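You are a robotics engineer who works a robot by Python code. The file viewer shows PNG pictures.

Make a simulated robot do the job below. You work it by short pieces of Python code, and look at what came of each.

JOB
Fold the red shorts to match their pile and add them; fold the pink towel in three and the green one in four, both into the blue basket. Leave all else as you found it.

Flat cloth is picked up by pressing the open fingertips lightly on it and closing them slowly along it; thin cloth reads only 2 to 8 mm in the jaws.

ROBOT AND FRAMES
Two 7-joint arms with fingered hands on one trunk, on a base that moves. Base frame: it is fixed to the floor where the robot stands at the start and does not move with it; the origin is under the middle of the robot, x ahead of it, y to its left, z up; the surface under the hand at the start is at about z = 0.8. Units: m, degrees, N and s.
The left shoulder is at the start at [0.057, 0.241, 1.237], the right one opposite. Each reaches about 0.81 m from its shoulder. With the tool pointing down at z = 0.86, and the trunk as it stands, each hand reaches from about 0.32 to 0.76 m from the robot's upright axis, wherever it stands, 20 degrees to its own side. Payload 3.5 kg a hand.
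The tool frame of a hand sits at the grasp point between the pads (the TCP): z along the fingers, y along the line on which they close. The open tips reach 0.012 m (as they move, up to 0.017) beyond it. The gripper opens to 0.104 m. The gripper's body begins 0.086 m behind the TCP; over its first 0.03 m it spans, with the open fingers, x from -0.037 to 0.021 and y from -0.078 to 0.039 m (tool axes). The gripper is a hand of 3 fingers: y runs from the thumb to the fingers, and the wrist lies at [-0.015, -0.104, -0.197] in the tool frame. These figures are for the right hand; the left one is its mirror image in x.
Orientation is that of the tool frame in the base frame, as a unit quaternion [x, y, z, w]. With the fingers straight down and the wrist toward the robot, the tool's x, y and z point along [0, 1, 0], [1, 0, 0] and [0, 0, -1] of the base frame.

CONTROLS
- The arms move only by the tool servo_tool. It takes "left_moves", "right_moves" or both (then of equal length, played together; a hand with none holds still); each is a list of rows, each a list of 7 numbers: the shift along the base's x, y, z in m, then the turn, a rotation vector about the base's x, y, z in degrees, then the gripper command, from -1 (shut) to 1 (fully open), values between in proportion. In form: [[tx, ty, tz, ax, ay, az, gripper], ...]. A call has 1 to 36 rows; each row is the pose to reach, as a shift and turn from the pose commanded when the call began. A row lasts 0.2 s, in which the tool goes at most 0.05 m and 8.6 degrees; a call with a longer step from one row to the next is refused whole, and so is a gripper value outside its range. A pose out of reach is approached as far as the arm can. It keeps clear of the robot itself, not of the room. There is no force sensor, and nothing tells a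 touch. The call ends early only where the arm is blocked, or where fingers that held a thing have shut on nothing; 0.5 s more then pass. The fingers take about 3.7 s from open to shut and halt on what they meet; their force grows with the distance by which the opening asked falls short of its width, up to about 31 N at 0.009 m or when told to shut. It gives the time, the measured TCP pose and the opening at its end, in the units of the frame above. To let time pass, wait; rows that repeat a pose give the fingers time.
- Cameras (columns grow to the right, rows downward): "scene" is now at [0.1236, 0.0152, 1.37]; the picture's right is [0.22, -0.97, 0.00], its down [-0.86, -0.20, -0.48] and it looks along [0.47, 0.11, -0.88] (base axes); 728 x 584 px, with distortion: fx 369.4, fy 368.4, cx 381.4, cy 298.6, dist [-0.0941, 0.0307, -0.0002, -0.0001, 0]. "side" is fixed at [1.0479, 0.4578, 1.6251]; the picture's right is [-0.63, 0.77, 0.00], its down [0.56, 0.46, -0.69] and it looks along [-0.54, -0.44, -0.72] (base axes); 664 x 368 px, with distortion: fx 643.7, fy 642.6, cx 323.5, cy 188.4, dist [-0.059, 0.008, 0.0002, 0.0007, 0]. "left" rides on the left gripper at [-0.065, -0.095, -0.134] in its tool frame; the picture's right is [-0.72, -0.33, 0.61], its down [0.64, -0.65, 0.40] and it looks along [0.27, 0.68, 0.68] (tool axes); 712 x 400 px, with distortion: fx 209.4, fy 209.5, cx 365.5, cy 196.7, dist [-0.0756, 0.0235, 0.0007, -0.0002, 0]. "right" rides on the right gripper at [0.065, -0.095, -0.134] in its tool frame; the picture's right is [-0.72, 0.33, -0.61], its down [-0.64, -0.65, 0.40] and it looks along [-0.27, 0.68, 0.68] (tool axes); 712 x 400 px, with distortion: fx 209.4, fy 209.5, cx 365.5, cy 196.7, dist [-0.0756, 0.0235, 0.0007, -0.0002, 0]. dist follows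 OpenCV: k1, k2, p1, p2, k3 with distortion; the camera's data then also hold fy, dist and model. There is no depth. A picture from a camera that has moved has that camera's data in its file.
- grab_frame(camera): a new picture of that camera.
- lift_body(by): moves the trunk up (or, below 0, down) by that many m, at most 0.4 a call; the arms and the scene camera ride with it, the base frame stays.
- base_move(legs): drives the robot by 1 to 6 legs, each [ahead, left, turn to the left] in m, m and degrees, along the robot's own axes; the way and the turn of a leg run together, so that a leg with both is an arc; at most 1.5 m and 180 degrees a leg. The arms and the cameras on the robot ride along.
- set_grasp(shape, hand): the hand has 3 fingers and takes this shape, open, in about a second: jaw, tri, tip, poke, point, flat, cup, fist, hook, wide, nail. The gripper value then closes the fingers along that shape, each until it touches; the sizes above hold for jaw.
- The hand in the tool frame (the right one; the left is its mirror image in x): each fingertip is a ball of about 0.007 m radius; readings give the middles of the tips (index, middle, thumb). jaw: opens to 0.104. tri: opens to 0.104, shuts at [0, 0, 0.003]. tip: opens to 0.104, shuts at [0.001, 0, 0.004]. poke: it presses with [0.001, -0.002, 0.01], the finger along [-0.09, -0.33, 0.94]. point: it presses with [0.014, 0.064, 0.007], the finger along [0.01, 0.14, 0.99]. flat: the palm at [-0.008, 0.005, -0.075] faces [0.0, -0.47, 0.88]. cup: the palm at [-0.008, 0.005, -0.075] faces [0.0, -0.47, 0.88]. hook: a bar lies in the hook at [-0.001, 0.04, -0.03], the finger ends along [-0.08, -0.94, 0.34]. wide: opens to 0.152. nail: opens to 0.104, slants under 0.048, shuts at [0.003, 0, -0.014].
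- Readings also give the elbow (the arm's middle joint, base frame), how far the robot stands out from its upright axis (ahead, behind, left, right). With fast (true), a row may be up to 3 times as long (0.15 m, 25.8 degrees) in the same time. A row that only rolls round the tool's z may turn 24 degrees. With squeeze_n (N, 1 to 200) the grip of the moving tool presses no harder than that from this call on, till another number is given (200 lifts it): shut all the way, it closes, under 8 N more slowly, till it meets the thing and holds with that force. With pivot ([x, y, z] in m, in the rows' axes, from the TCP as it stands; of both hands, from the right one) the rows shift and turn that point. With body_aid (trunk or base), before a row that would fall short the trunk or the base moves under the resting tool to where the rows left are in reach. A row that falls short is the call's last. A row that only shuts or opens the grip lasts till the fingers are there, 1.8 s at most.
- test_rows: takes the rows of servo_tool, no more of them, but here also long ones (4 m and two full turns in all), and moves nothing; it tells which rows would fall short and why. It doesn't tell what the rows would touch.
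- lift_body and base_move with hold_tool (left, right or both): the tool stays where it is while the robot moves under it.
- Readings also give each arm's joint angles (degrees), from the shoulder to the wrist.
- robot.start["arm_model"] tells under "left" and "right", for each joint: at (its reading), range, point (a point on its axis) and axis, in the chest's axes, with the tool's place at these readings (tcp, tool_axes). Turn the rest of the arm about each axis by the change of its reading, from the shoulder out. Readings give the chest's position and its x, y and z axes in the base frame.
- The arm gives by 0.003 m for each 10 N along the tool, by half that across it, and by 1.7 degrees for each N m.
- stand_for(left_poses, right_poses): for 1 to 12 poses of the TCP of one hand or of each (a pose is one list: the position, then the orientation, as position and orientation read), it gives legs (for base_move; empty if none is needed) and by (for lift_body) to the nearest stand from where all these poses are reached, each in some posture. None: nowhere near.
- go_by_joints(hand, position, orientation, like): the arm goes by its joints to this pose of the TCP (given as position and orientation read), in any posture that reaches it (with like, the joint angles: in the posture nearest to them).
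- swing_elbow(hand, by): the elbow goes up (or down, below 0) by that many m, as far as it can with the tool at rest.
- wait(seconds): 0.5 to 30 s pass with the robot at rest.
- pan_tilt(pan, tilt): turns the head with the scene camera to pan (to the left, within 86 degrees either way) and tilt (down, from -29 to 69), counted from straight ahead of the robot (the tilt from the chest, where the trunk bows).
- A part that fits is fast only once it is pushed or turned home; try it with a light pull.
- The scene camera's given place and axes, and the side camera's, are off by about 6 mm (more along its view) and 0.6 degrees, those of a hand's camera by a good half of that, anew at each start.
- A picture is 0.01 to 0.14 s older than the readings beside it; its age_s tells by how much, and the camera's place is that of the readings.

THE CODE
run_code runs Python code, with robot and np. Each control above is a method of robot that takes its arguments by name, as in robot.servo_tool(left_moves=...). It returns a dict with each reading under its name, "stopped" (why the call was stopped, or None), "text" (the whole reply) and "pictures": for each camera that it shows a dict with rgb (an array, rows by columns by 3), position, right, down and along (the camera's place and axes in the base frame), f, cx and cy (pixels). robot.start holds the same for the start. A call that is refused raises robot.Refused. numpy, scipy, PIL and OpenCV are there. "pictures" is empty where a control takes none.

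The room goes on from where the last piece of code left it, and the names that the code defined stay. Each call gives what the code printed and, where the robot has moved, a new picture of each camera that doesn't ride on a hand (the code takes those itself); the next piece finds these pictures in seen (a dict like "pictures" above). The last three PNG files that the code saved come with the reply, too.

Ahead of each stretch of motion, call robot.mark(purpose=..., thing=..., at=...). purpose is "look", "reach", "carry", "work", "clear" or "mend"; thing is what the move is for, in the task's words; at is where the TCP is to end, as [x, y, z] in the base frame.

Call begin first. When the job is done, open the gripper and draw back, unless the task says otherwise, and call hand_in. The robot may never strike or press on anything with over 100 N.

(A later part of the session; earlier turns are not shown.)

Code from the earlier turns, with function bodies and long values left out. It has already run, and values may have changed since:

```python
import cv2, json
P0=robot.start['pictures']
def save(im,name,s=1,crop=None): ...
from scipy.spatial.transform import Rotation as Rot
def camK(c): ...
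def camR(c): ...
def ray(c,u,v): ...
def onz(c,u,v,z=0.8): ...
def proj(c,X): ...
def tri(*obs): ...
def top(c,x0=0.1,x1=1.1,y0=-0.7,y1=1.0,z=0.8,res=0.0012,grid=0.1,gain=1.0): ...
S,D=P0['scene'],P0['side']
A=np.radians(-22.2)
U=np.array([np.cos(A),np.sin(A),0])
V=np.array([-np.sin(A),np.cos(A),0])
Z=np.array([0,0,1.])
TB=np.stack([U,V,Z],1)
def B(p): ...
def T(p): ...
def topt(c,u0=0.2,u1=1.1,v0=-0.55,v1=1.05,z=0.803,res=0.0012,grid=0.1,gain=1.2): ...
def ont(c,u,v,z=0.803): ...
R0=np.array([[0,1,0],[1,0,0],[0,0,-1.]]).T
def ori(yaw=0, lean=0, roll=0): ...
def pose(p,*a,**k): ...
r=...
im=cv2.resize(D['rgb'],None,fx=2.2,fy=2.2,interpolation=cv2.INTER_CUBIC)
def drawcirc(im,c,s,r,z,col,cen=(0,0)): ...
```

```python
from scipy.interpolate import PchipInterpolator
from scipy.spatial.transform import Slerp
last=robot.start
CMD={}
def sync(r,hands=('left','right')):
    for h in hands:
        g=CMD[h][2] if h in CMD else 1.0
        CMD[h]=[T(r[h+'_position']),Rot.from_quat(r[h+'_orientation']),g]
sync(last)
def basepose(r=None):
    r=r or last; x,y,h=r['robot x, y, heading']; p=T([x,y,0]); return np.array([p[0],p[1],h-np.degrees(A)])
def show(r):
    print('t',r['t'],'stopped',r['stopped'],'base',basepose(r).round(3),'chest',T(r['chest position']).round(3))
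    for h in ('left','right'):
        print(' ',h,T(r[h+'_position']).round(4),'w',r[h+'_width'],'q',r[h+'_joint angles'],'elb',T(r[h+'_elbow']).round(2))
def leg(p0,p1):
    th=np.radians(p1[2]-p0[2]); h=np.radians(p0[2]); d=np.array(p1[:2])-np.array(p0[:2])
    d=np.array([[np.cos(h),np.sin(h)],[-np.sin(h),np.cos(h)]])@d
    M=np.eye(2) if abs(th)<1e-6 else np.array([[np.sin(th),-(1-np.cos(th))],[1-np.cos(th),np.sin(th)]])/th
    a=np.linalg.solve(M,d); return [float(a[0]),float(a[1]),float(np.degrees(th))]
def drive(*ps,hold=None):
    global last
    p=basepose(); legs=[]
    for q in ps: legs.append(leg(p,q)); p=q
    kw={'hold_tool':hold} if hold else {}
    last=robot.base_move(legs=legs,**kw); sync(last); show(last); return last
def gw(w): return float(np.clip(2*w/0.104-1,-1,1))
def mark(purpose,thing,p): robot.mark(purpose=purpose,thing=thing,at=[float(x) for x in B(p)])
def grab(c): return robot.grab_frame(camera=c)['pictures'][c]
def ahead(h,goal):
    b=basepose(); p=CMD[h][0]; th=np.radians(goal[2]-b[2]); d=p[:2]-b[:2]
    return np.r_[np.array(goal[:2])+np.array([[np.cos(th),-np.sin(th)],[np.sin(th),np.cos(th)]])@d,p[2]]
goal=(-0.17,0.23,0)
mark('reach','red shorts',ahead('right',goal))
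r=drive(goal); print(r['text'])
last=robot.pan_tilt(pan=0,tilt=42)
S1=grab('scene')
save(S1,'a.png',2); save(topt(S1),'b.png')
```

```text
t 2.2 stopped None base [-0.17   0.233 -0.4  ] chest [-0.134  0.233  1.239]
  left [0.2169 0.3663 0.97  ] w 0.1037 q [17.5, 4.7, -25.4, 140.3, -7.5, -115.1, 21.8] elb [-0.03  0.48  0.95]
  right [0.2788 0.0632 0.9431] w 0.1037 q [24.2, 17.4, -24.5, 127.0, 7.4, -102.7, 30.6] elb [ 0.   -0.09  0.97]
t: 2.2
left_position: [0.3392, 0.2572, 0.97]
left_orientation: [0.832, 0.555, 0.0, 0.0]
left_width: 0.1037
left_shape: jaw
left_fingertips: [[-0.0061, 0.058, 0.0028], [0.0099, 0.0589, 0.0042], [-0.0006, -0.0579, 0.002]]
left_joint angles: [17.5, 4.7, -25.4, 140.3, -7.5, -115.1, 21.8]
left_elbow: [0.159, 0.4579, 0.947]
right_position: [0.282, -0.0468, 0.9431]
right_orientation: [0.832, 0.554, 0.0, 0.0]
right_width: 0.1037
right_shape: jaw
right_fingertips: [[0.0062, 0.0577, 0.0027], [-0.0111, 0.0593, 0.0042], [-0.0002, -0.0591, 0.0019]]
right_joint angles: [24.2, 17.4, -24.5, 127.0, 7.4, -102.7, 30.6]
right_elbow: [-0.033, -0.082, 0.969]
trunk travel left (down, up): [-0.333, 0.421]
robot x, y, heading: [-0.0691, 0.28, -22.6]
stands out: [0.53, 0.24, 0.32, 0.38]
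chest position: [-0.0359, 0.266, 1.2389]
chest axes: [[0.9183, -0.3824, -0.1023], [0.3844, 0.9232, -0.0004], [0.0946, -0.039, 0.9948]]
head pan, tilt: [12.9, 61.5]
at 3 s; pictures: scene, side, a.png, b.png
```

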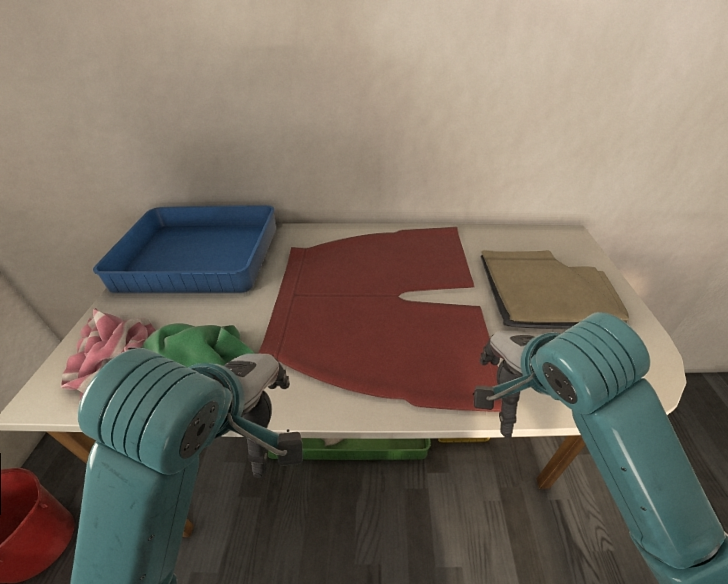

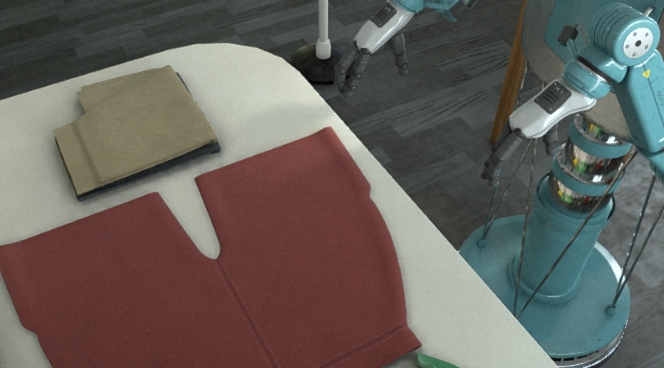

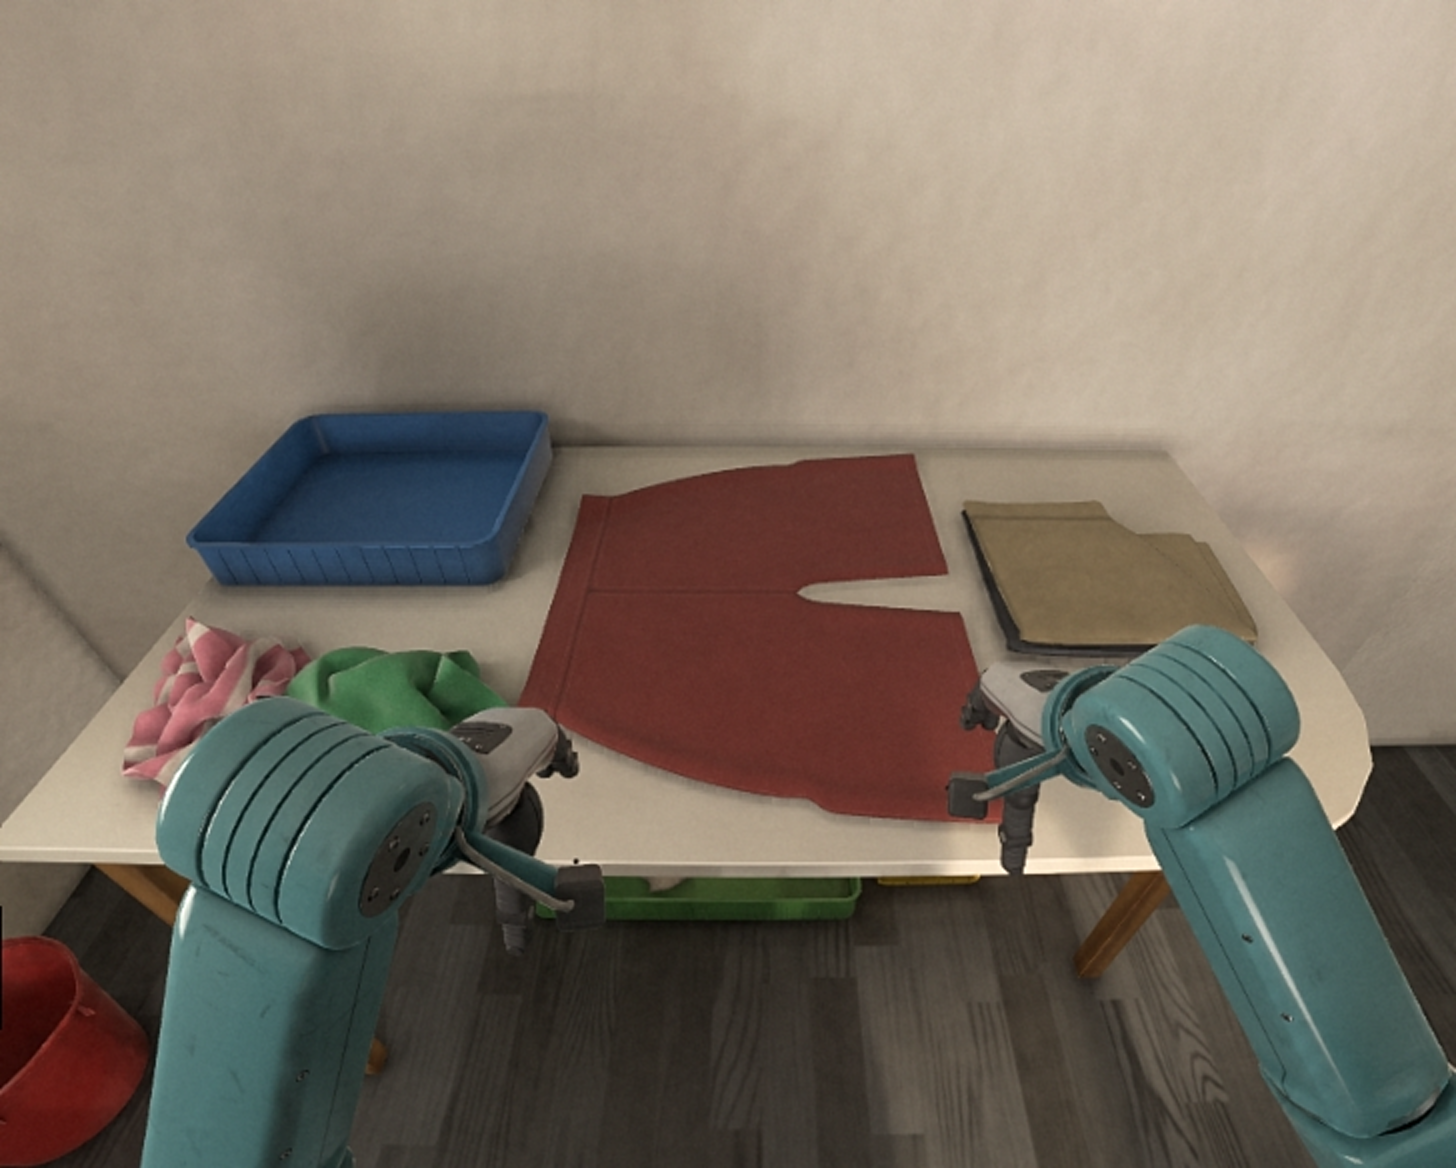

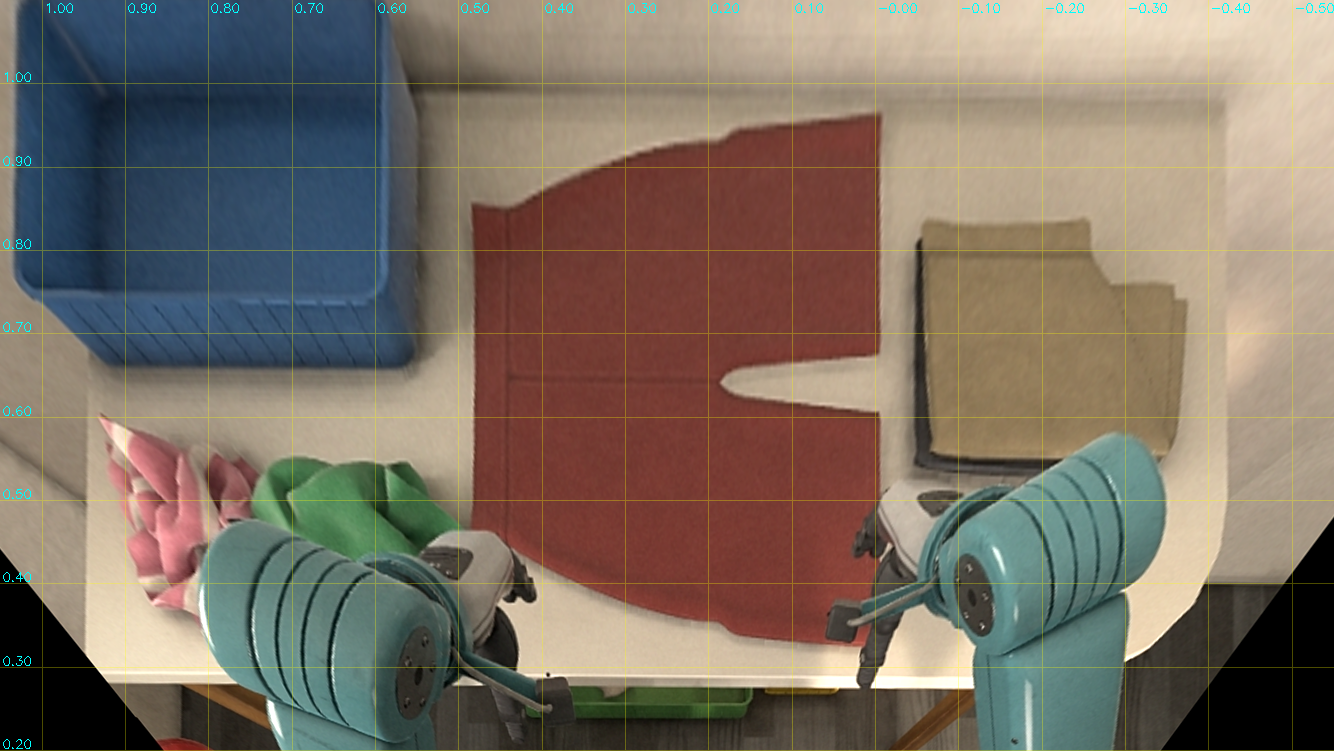

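```python
for n,p,z in [('green tray',(850,918),0),('green tray',(545,920),0),('yellow',(930,885),0),('leg R',(1090,975),0),('leg L',(375,1070),0)]:
    print(n,ont(S1,p[0]/2,p[1]/2,z).round(3))
D1=grab('side')
def enh(im,g=1.5): return np.clip(im*g,0,255).astype(np.uint8)
save(enh(S1['rgb']),'a.png',8,(465,235,645,345))
o=[]
for z in [0.81,0.82,0.83]:
    o.append(np.vstack([topt(c,0.48,0.88,-0.42,-0.0,z=z,res=0.001,grid=0.05,gain=1.4) for c in (S1,D1)]))
save(np.hstack(o),'b.png')
def shortsmask(c,z,u0=0.25,u1=1.02,v0=-0.05,v1=0.52,res=0.001):
    im=topt(c,u0,u1,v0,v1,z=z,res=res,grid=0,gain=1).astype(float)
    return im
l=grab('left'); rr=grab('right')
save(np.hstack([topt(c,0.25,0.8,-0.1,0.55,z=0.803,res=0.0013) for c in (l,rr)]),'c.png')
```

```text
green tray [0.595 0.059 0.   ]
green tray [0.592 0.648 0.   ]
yellow [ 0.66  -0.107  0.   ]
leg R [ 0.474 -0.376  0.   ]
leg L [0.322 0.89  0.   ]
at 3 s; pictures: a.png, b.png, c.png
```

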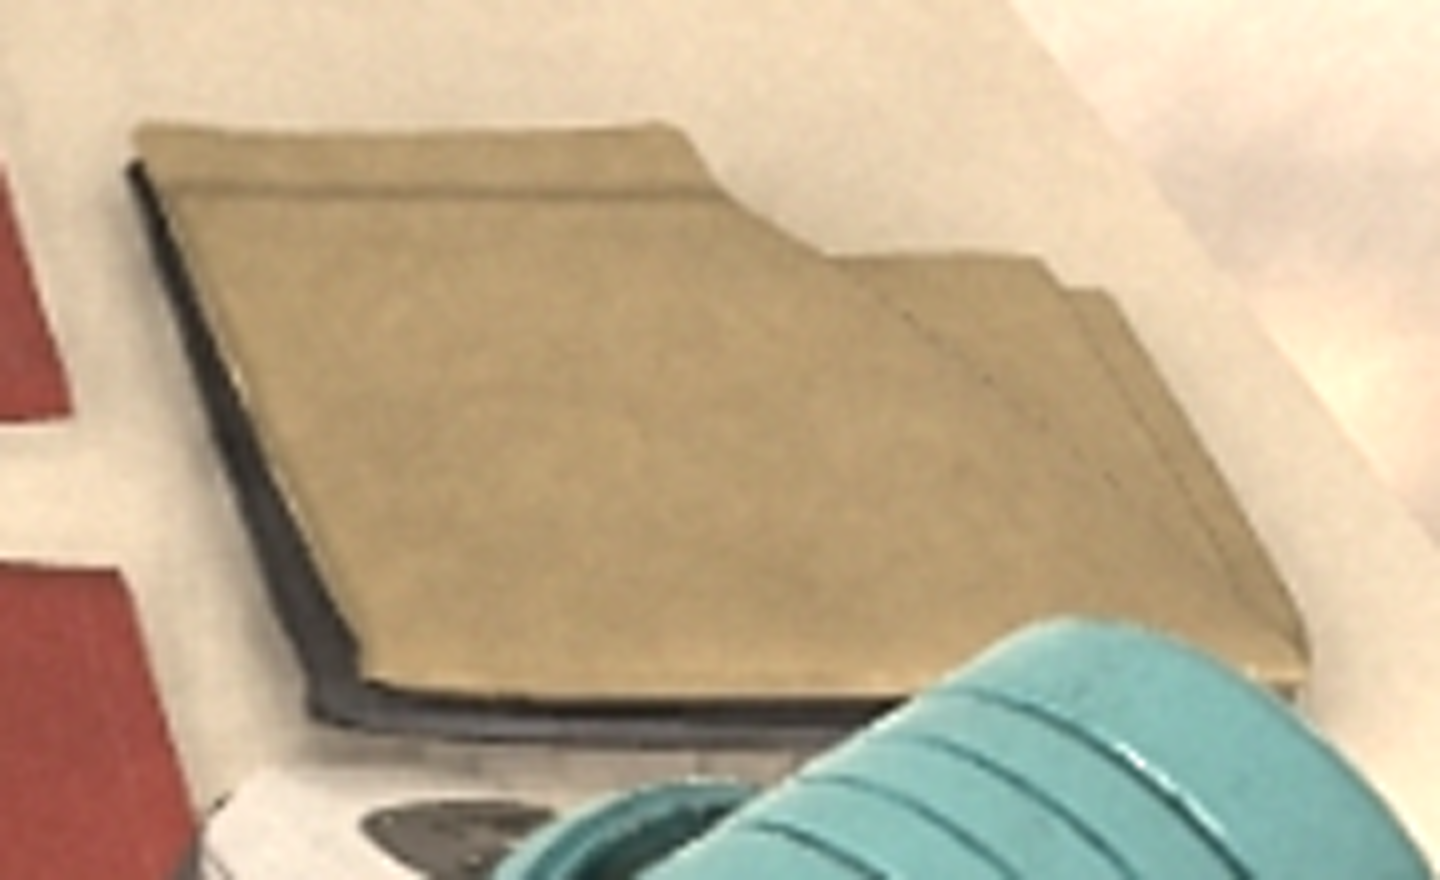

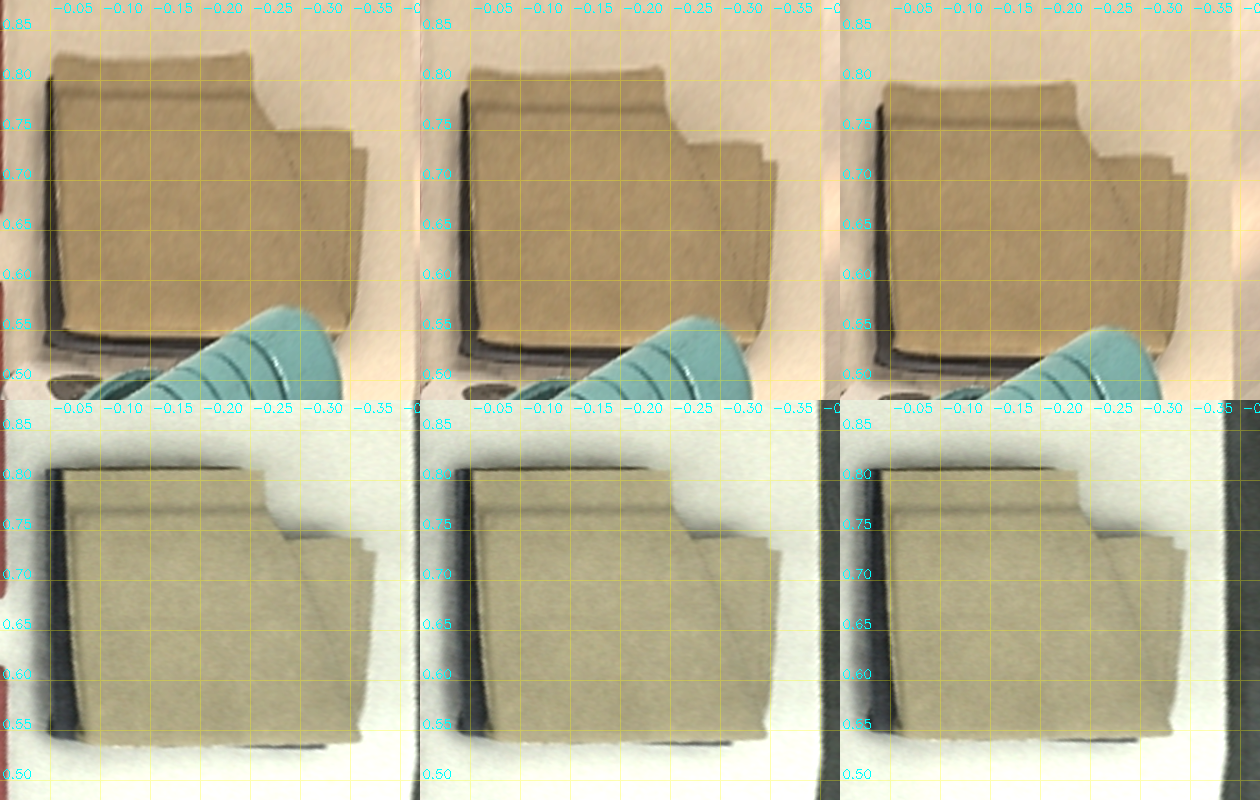

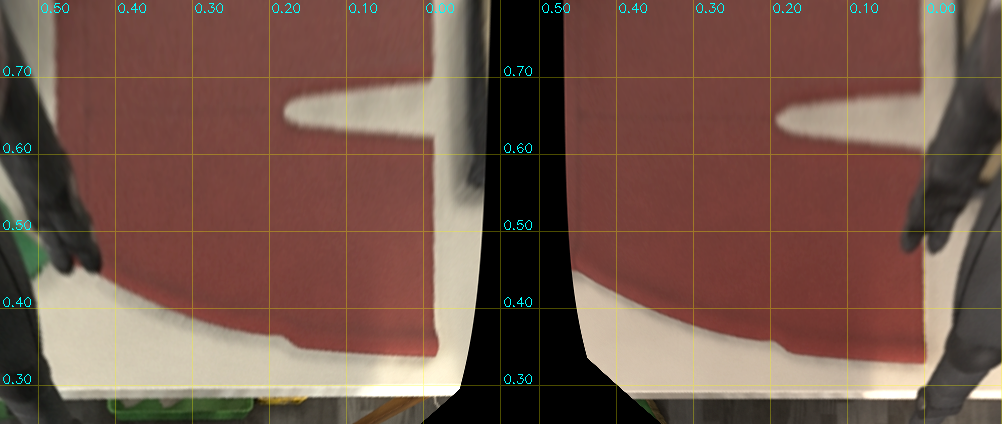

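```python
def build(h,wps,ns=None):
    # wps: list of (pos|None, rot|None, grip|None, nrows)
    p,R,g=CMD[h]; Ps=[np.array(p)]; Rs=[R]; Gs=[g]; ts=[0]
    for w in wps:
        Ps.append(Ps[-1] if w[0] is None else np.array(w[0],float)); Rs.append(Rs[-1] if w[1] is None else w[1]); Gs.append(Gs[-1] if w[2] is None else w[2]); ts.append(ts[-1]+w[3])
    t=np.arange(1,ts[-1]+1)
    P=PchipInterpolator(ts,np.array(Ps))(t) if len(ts)>2 else np.array(Ps[0])+np.outer(t/ts[-1],Ps[1]-Ps[0])
    RR=Slerp(ts,Rot.concatenate(Rs))(t); G=np.interp(t,ts,Gs)
    return [(P[i],RR[i],float(G[i])) for i in range(len(t))]
def rows(h,path):
    p,R,g=CMD[h]
    return [[float(x) for x in np.r_[B(q-p),np.degrees((r*R.inv()).as_rotvec()),gg]] for q,r,gg in path]
def steps(h,path):
    pp=[CMD[h]]+list(path)
    return (round(max(np.linalg.norm(b[0]-a[0]) for a,b in zip(pp,pp[1:])),4),round(max(np.degrees((b[1]*a[1].inv()).magnitude()) for a,b in zip(pp,pp[1:])),2))
def play(paths,test=False,quiet=False,**kw):
    global last
    a={h+'_moves':rows(h,p) for h,p in paths.items()}
    if test:
        print({h:steps(h,p) for h,p in paths.items()}); r=robot.test_rows(**a); print(r['text']); return r
    r=robot.servo_tool(**a,**kw); last=r
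    for h,p in paths.items(): CMD[h]=list(p[-1])
    if not quiet or r['stopped']: show(r)
    if r['stopped']:
        print(r['text'][:600]); sync(r,list(paths))
    return r
def go(L=None,R=None,**kw):
    ps={}
    if L: ps['left']=build('left',L)
    if R: ps['right']=build('right',R)
    return play(ps,**kw)
def tipsT(h,r=None):
    r=r or last
    return np.array([T(np.array(r[h+'_position'])+Rot.from_quat(r[h+'_orientation']).apply(t)) for t in r[h+'_fingertips']])
gL=np.array([0.470,0.450,0.835]); gR=np.array([0.357,0.017,0.835])
L=[((0.40,0.43,0.90),ori(0),gw(0.065),6),(gL,ori(0),gw(0.042),5)]
R=[((0.335,0.03,0.89),ori(0),gw(0.065),6),(gR,ori(0),gw(0.042),5)]
go(L,R,test=True)
mark('reach','red shorts',gR)
r=go(L,R)
print(r['left_fingertips'],r['right_fingertips'])
l=r['pictures'].get('left') or grab('left'); rr=r['pictures'].get('right') or grab('right')
save(np.vstack([l['rgb'],rr['rgb']]),'a.png',1.6)
save(np.vstack([np.hstack([topt(c,0.35,0.6,0.3,0.6,z=z,res=0.0006,grid=0.05) for c in (l,)]+[topt(rr,0.25,0.5,-0.1,0.2,z=z,res=0.0006,grid=0.05)]) for z in (0.80,0.81)]),'b.png')
```

```text
{'left': (np.float64(0.0423), np.float64(0.06)), 'right': (np.float64(0.0158), np.float64(0.08))}
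every row is in reach
left fingertips at the last pose, as now bent (base frame): [[0.657, 0.211, 0.832], [0.664, 0.227, 0.831], [0.551, 0.261, 0.833]]
right fingertips at the last pose, as now bent (base frame): [[0.393, -0.136, 0.832], [0.388, -0.152, 0.831], [0.282, -0.097, 0.833]]
t 6.1 stopped None base [-0.17   0.234 -0.4  ] chest [-0.134  0.233  1.239]
  left [0.47   0.4501 0.8346] w 0.0391 q [44.3, 13.1, -23.7, 65.0, 13.9, -61.9, 17.7] elb [0.09 0.53 1.02]
  right [0.3569 0.0171 0.8346] w 0.0421 q [24.0, 19.2, -21.6, 98.6, 10.5, -73.9, 23.7] elb [-0.   -0.1   0.97]
[[-0.0065, 0.0234, 0.0029], [0.0118, 0.0261, 0.0023], [-0.0013, -0.0249, 0.0021]] [[0.0061, 0.0251, 0.003], [-0.0105, 0.0256, 0.0024], [-0.0007, -0.0278, 0.0021]]
at 6 s; pictures: scene, side, a.png, b.png
```

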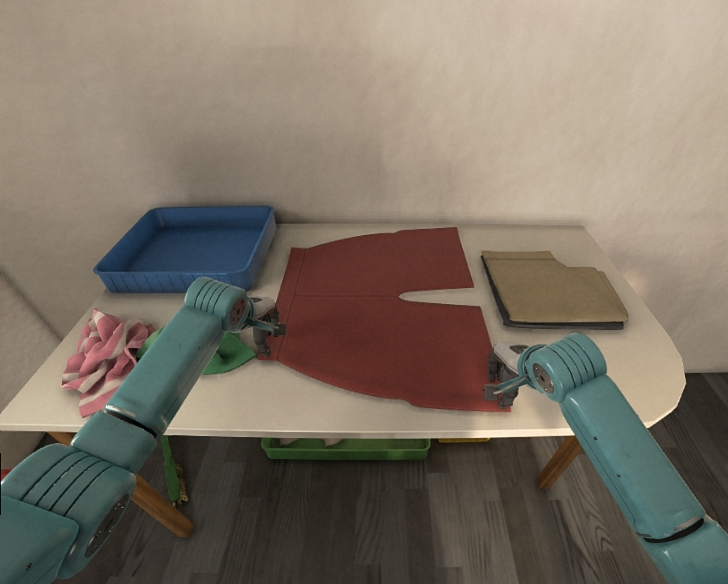

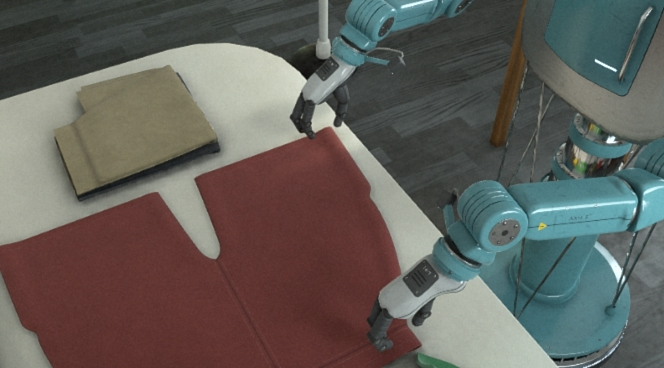

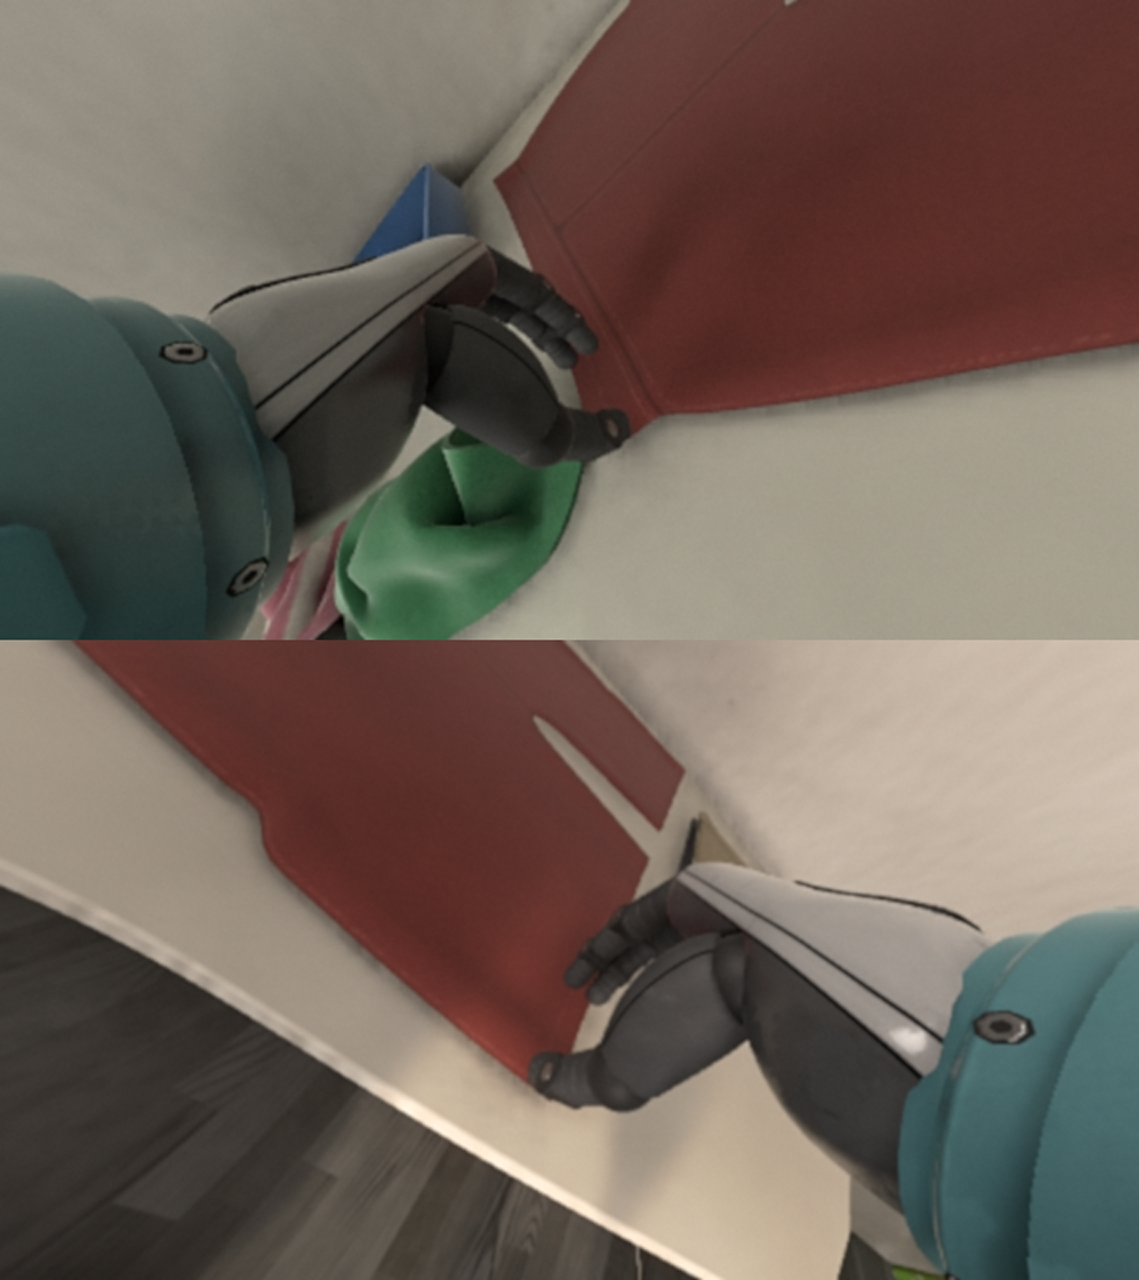

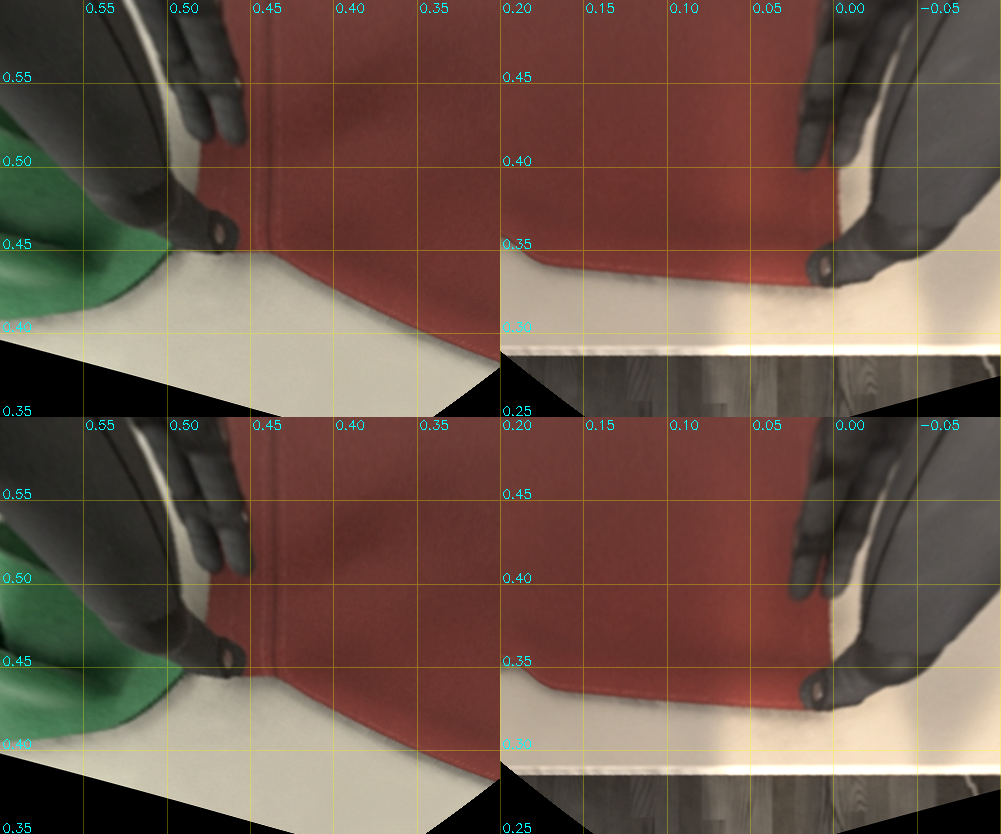

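```python
gL=np.array([0.472,0.451,0.810]); gR=np.array([0.355,0.019,0.810])
mark('reach','red shorts',gR)
r=go([(gL+[0,0,0.007],None,None,2),(gL,None,None,2)],[(gR+[0,0,0.007],None,None,2),(gR,None,None,2)])
print(r['left_fingertips'],r['right_fingertips'])
def hc(name='a.png',s=2.2):
    l=grab('left'); rr=grab('right')
    save(np.vstack([enh(l['rgb'][130:370,220:560],1.3),enh(rr['rgb'][130:370,152:492],1.3)]),name,s)
    return l,rr
l,rr=hc()
```

```text
t 7.3 stopped None base [-0.17   0.234 -0.4  ] chest [-0.135  0.233  1.24 ]
  left [0.4726 0.4511 0.8133] w 0.0407 q [44.3, 12.1, -23.9, 60.0, 13.3, -56.8, 17.2] elb [0.09 0.52 1.02]
  right [0.3554 0.019  0.813 ] w 0.0414 q [22.5, 18.6, -22.2, 95.8, 9.0, -69.5, 24.1] elb [-0.01 -0.09  0.97]
[[-0.0062, 0.0272, 0.0041], [0.0107, 0.0283, 0.0033], [0.0002, -0.0287, 0.0033]] [[0.006, 0.0267, 0.0044], [-0.011, 0.0277, 0.0041], [-0.0006, -0.0294, 0.0033]]
at 7 s; pictures: scene, side, a.png
```

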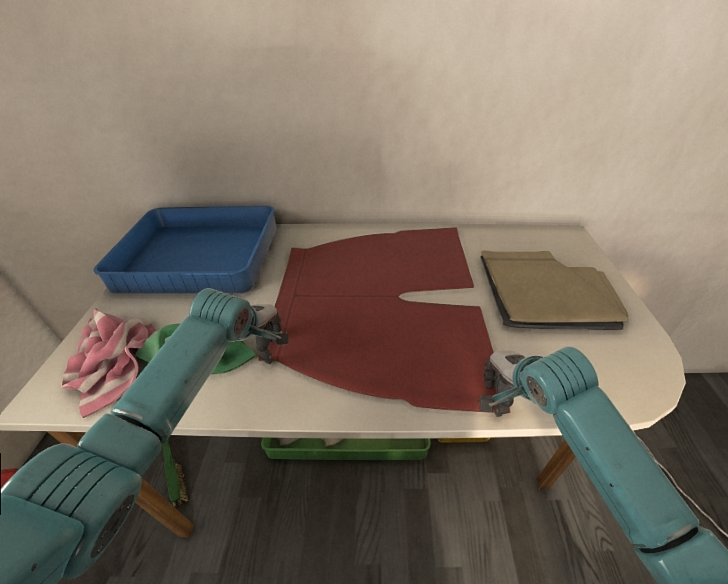

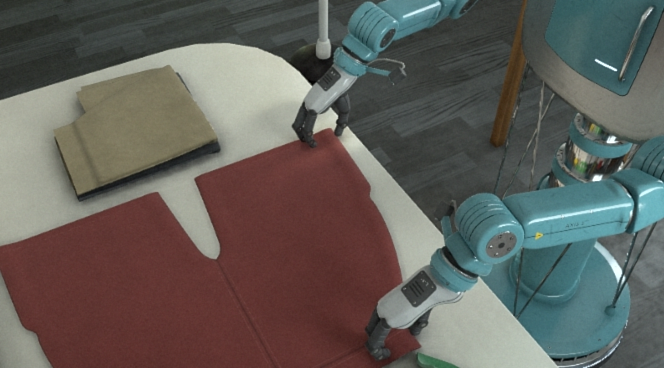

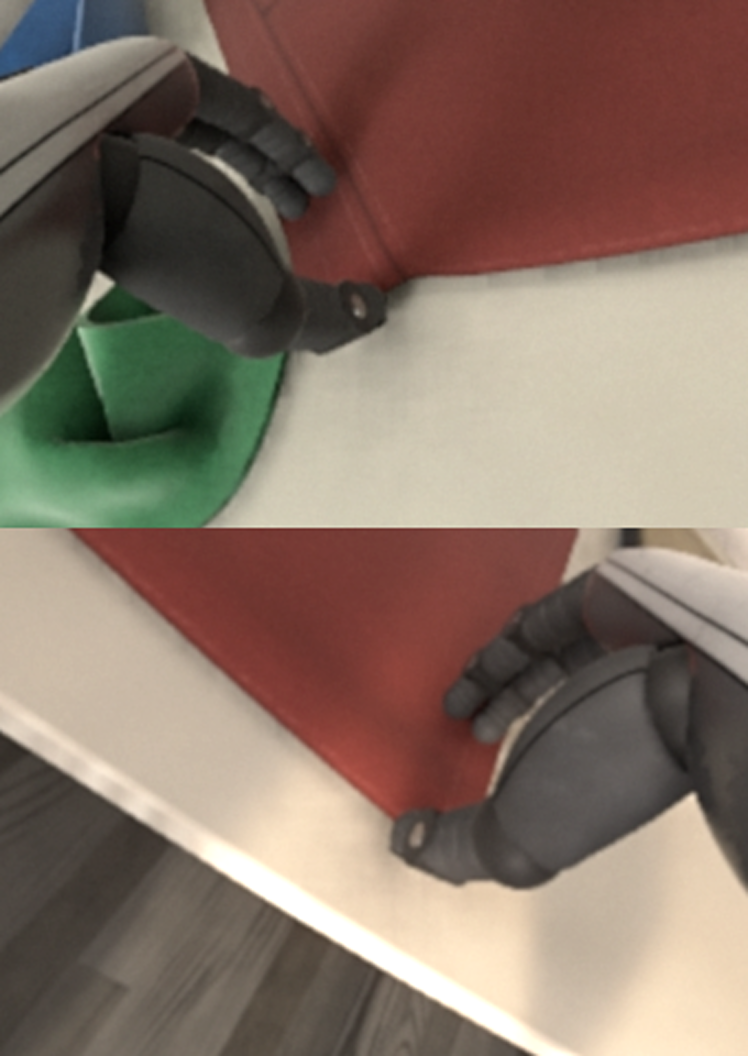

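```python
gL[2]=gR[2]=0.8115
r=go([(gL,None,gw(0.02),5),(None,None,-1,5),(None,None,-1,2)],[(gR,None,gw(0.02),5),(None,None,-1,5),(None,None,-1,2)])
print(r['left_fingertips'],r['right_fingertips'])
l,rr=hc()
```

```text
t 10.9 stopped None base [-0.17   0.234 -0.4  ] chest [-0.135  0.233  1.239]
  left [0.4726 0.4506 0.8139] w 0.0071 q [44.4, 12.1, -23.9, 60.1, 13.5, -57.2, 17.1] elb [0.09 0.52 1.02]
  right [0.3552 0.0198 0.8128] w 0.0066 q [22.6, 18.5, -22.2, 95.8, 9.1, -69.8, 24.1] elb [-0.01 -0.09  0.97]
[[-0.0106, 0.0101, 0.0031], [0.0106, 0.0077, 0.0027], [-0.0027, -0.0027, 0.0001]] [[0.007, 0.0066, 0.0024], [-0.0105, 0.0102, 0.0039], [-0.0031, -0.0015, -0.0025]]
at 11 s; pictures: scene, side, a.png
```

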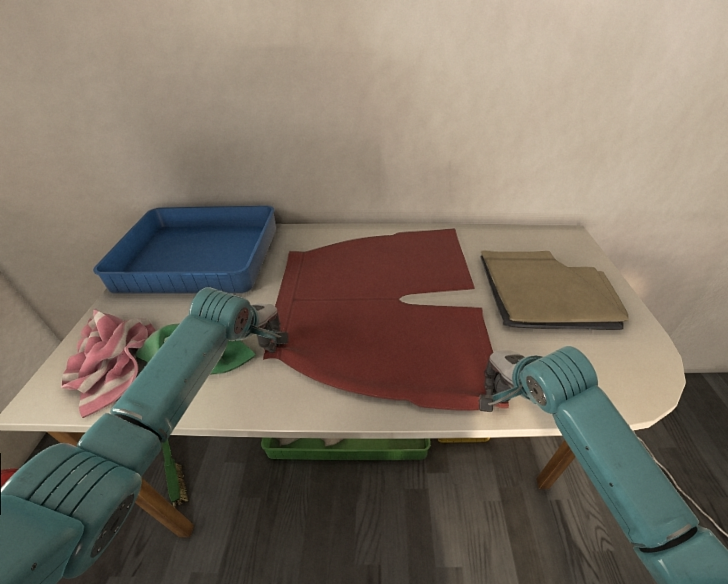

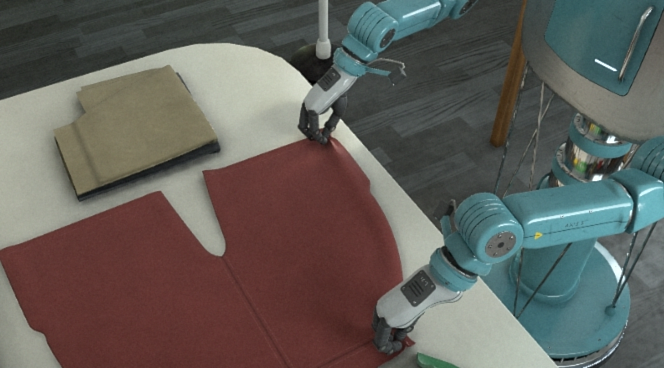

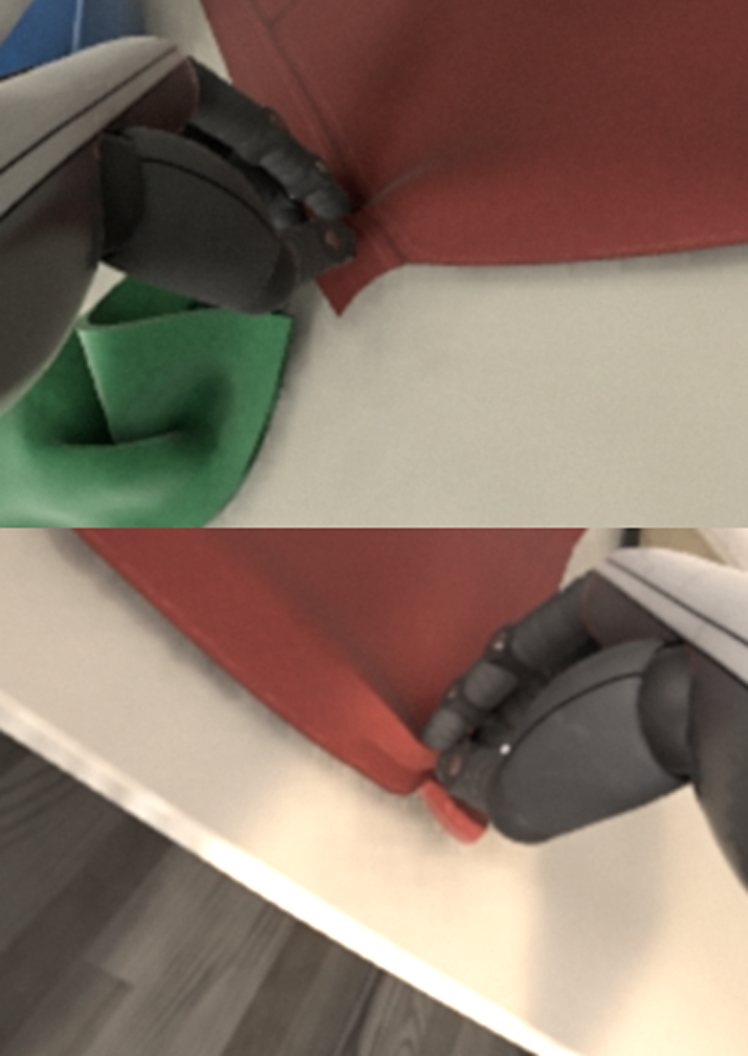

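```python
mark('work','red shorts',gR+[-0.05,0,0.05])
r=go([(gL+[-0.004,0,0.02],None,None,2),(gL+[-0.05,-0.002,0.04],None,None,3)],[(gR+[-0.002,0,0.025],None,None,2),(gR+[-0.047,-0.002,0.055],None,None,3)])
print(r['left_fingertips'],r['right_fingertips'])
l,rr=hc()
def both(name='b.png',u0=0.1,u1=1.05,v0=-0.15,v1=0.6,z=0.803,res=0.0012,grid=0.05):
    global Sn,Dn
    Sn=grab('scene'); Dn=grab('side')
    save(np.hstack([topt(c,u0,u1,v0,v1,z=z,res=res,grid=grid) for c in (Sn,Dn)]),name)
both()
```

```text
t 12.8 stopped None base [-0.17   0.234 -0.4  ] chest [-0.133  0.233  1.239]
  left [0.4219 0.4489 0.851 ] w 0.0036 q [35.4, 16.9, -22.4, 84.4, 12.9, -71.1, 21.2] elb [0.06 0.55 1.  ]
  right [0.3082 0.0174 0.8663] w 0.0032 q [17.7, 22.0, -19.8, 114.3, 10.4, -82.8, 26.1] elb [-0.03 -0.11  0.97]
[[-0.0055, 0.0117, 0.0044], [0.0112, 0.0078, 0.0019], [-0.001, -0.0036, 0.0006]] [[0.0059, 0.0047, 0.0027], [-0.0108, 0.0101, 0.0044], [-0.0033, -0.0003, -0.0014]]
at 13 s; pictures: scene, side, a.png, b.png
```

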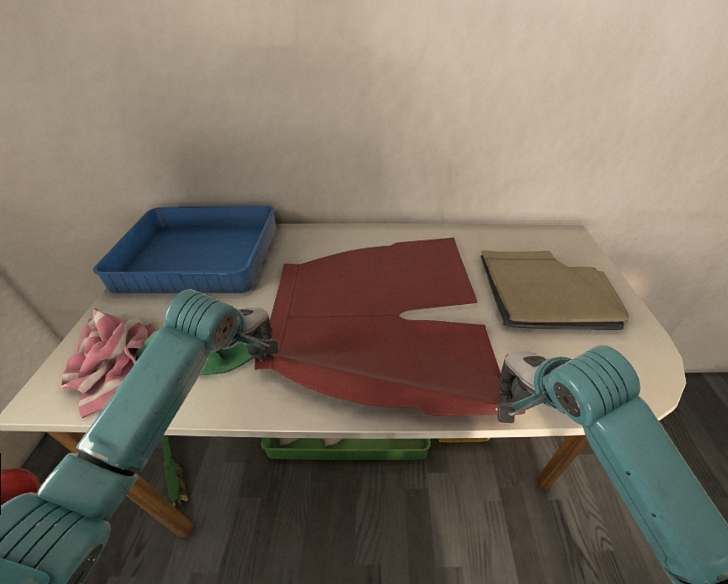

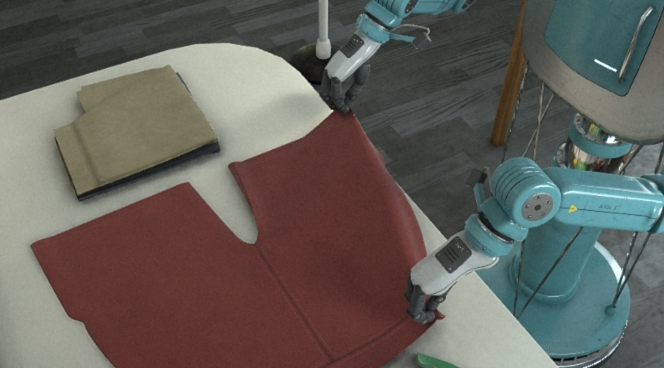

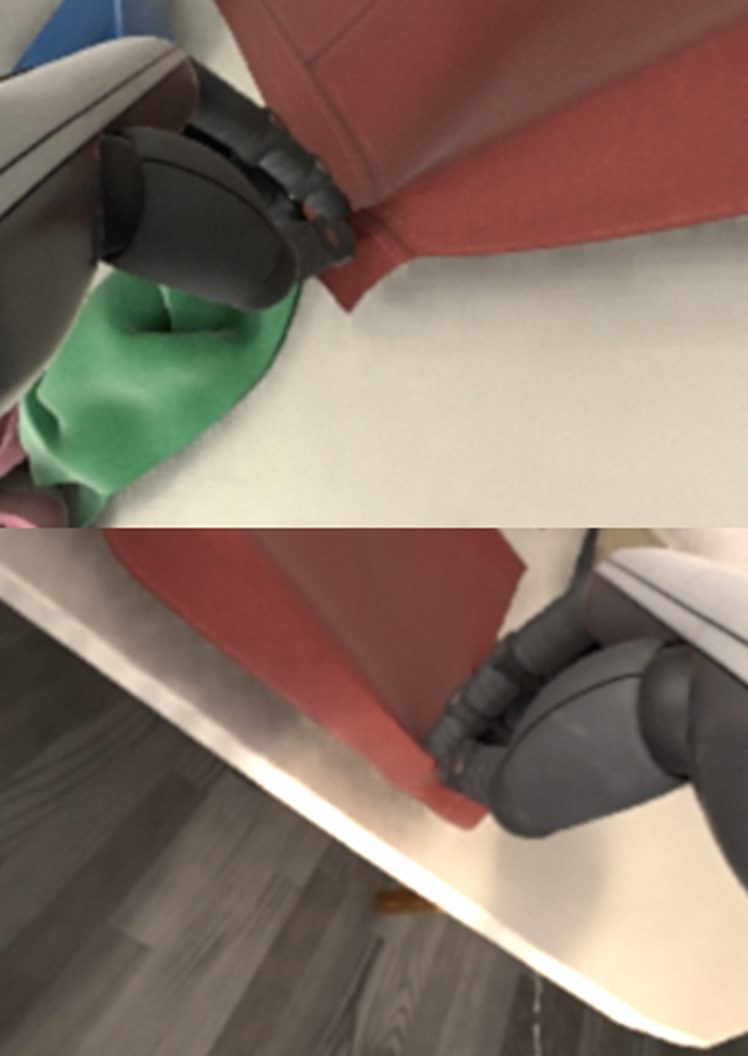

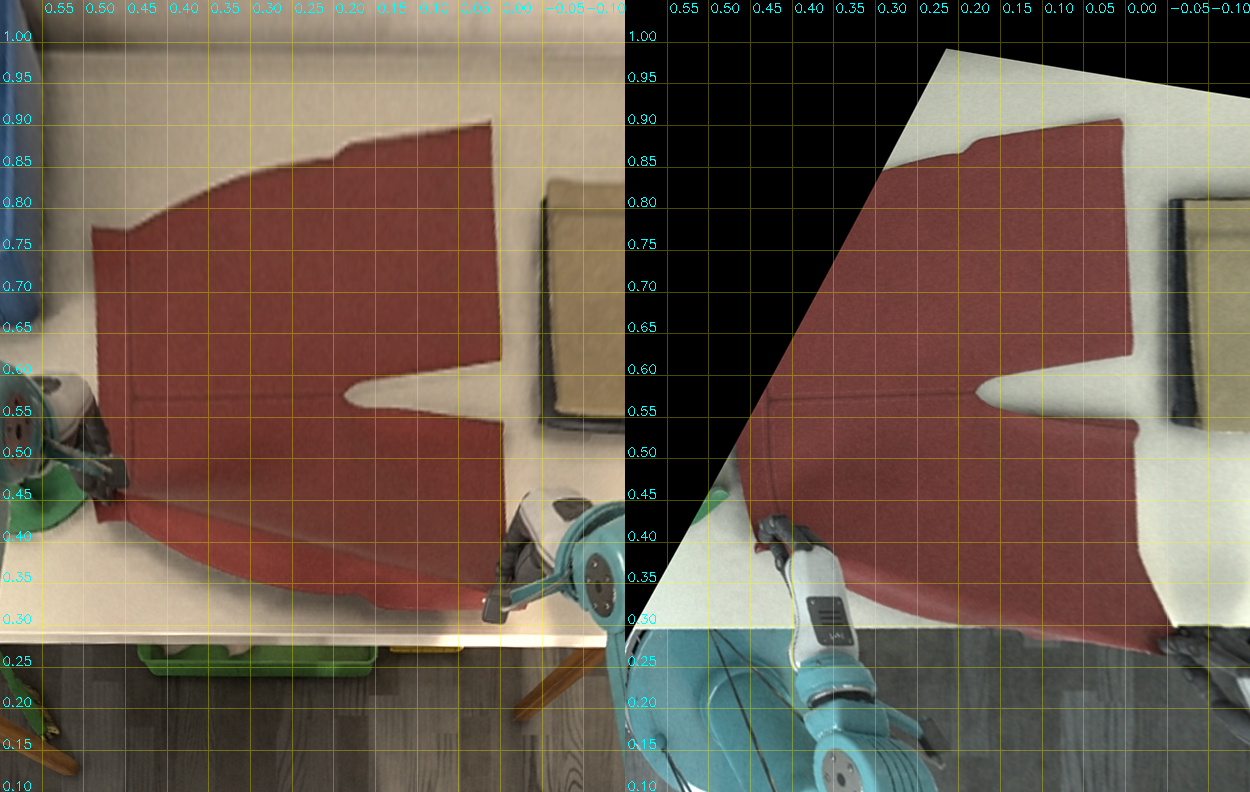

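```python
L=[((0.242,0.447,0.86),None,None,8)]; R=[((0.118,0.016,0.885),None,None,8)]
go(L,R,test=True)
mark('work','red shorts',R[-1][0])
r=go(L,R)
l,rr=hc(); both()
```

```text
{'left': (np.float64(0.0225), np.float64(0.0)), 'right': (np.float64(0.0239), np.float64(0.0))}
right hand would fall short: row 7, 8 (row 7: joint 4 at its end (1 is at the shoulder); short by 0.02 m and 0.0 degrees; the last pose is in reach with the trunk moved by 0.05 m; with body_aid the robot looks for a place from which the rows are in reach)
left fingertips at the last pose, as now bent (base frame): [[0.402, 0.312, 0.856], [0.404, 0.33, 0.858], [0.39, 0.322, 0.859]]
right fingertips at the last pose, as now bent (base frame): [[0.122, -0.027, 0.883], [0.12, -0.045, 0.881], [0.114, -0.034, 0.886]]
t 15.1 stopped None base [-0.17   0.234 -0.4  ] chest [-0.134  0.233  1.239]
  left [0.264  0.4473 0.8586] w 0.0036 q [8.8, 25.4, -19.3, 123.4, 8.3, -82.7, 29.8] elb [-0.07  0.59  0.96]
  right [0.1621 0.0159 0.8798] w 0.0025 q [-7.9, 29.7, -17.5, 143.7, 4.0, -87.1, 33.3] elb [-0.15 -0.15  0.97]
at 15 s; pictures: scene, side, a.png, b.png
```

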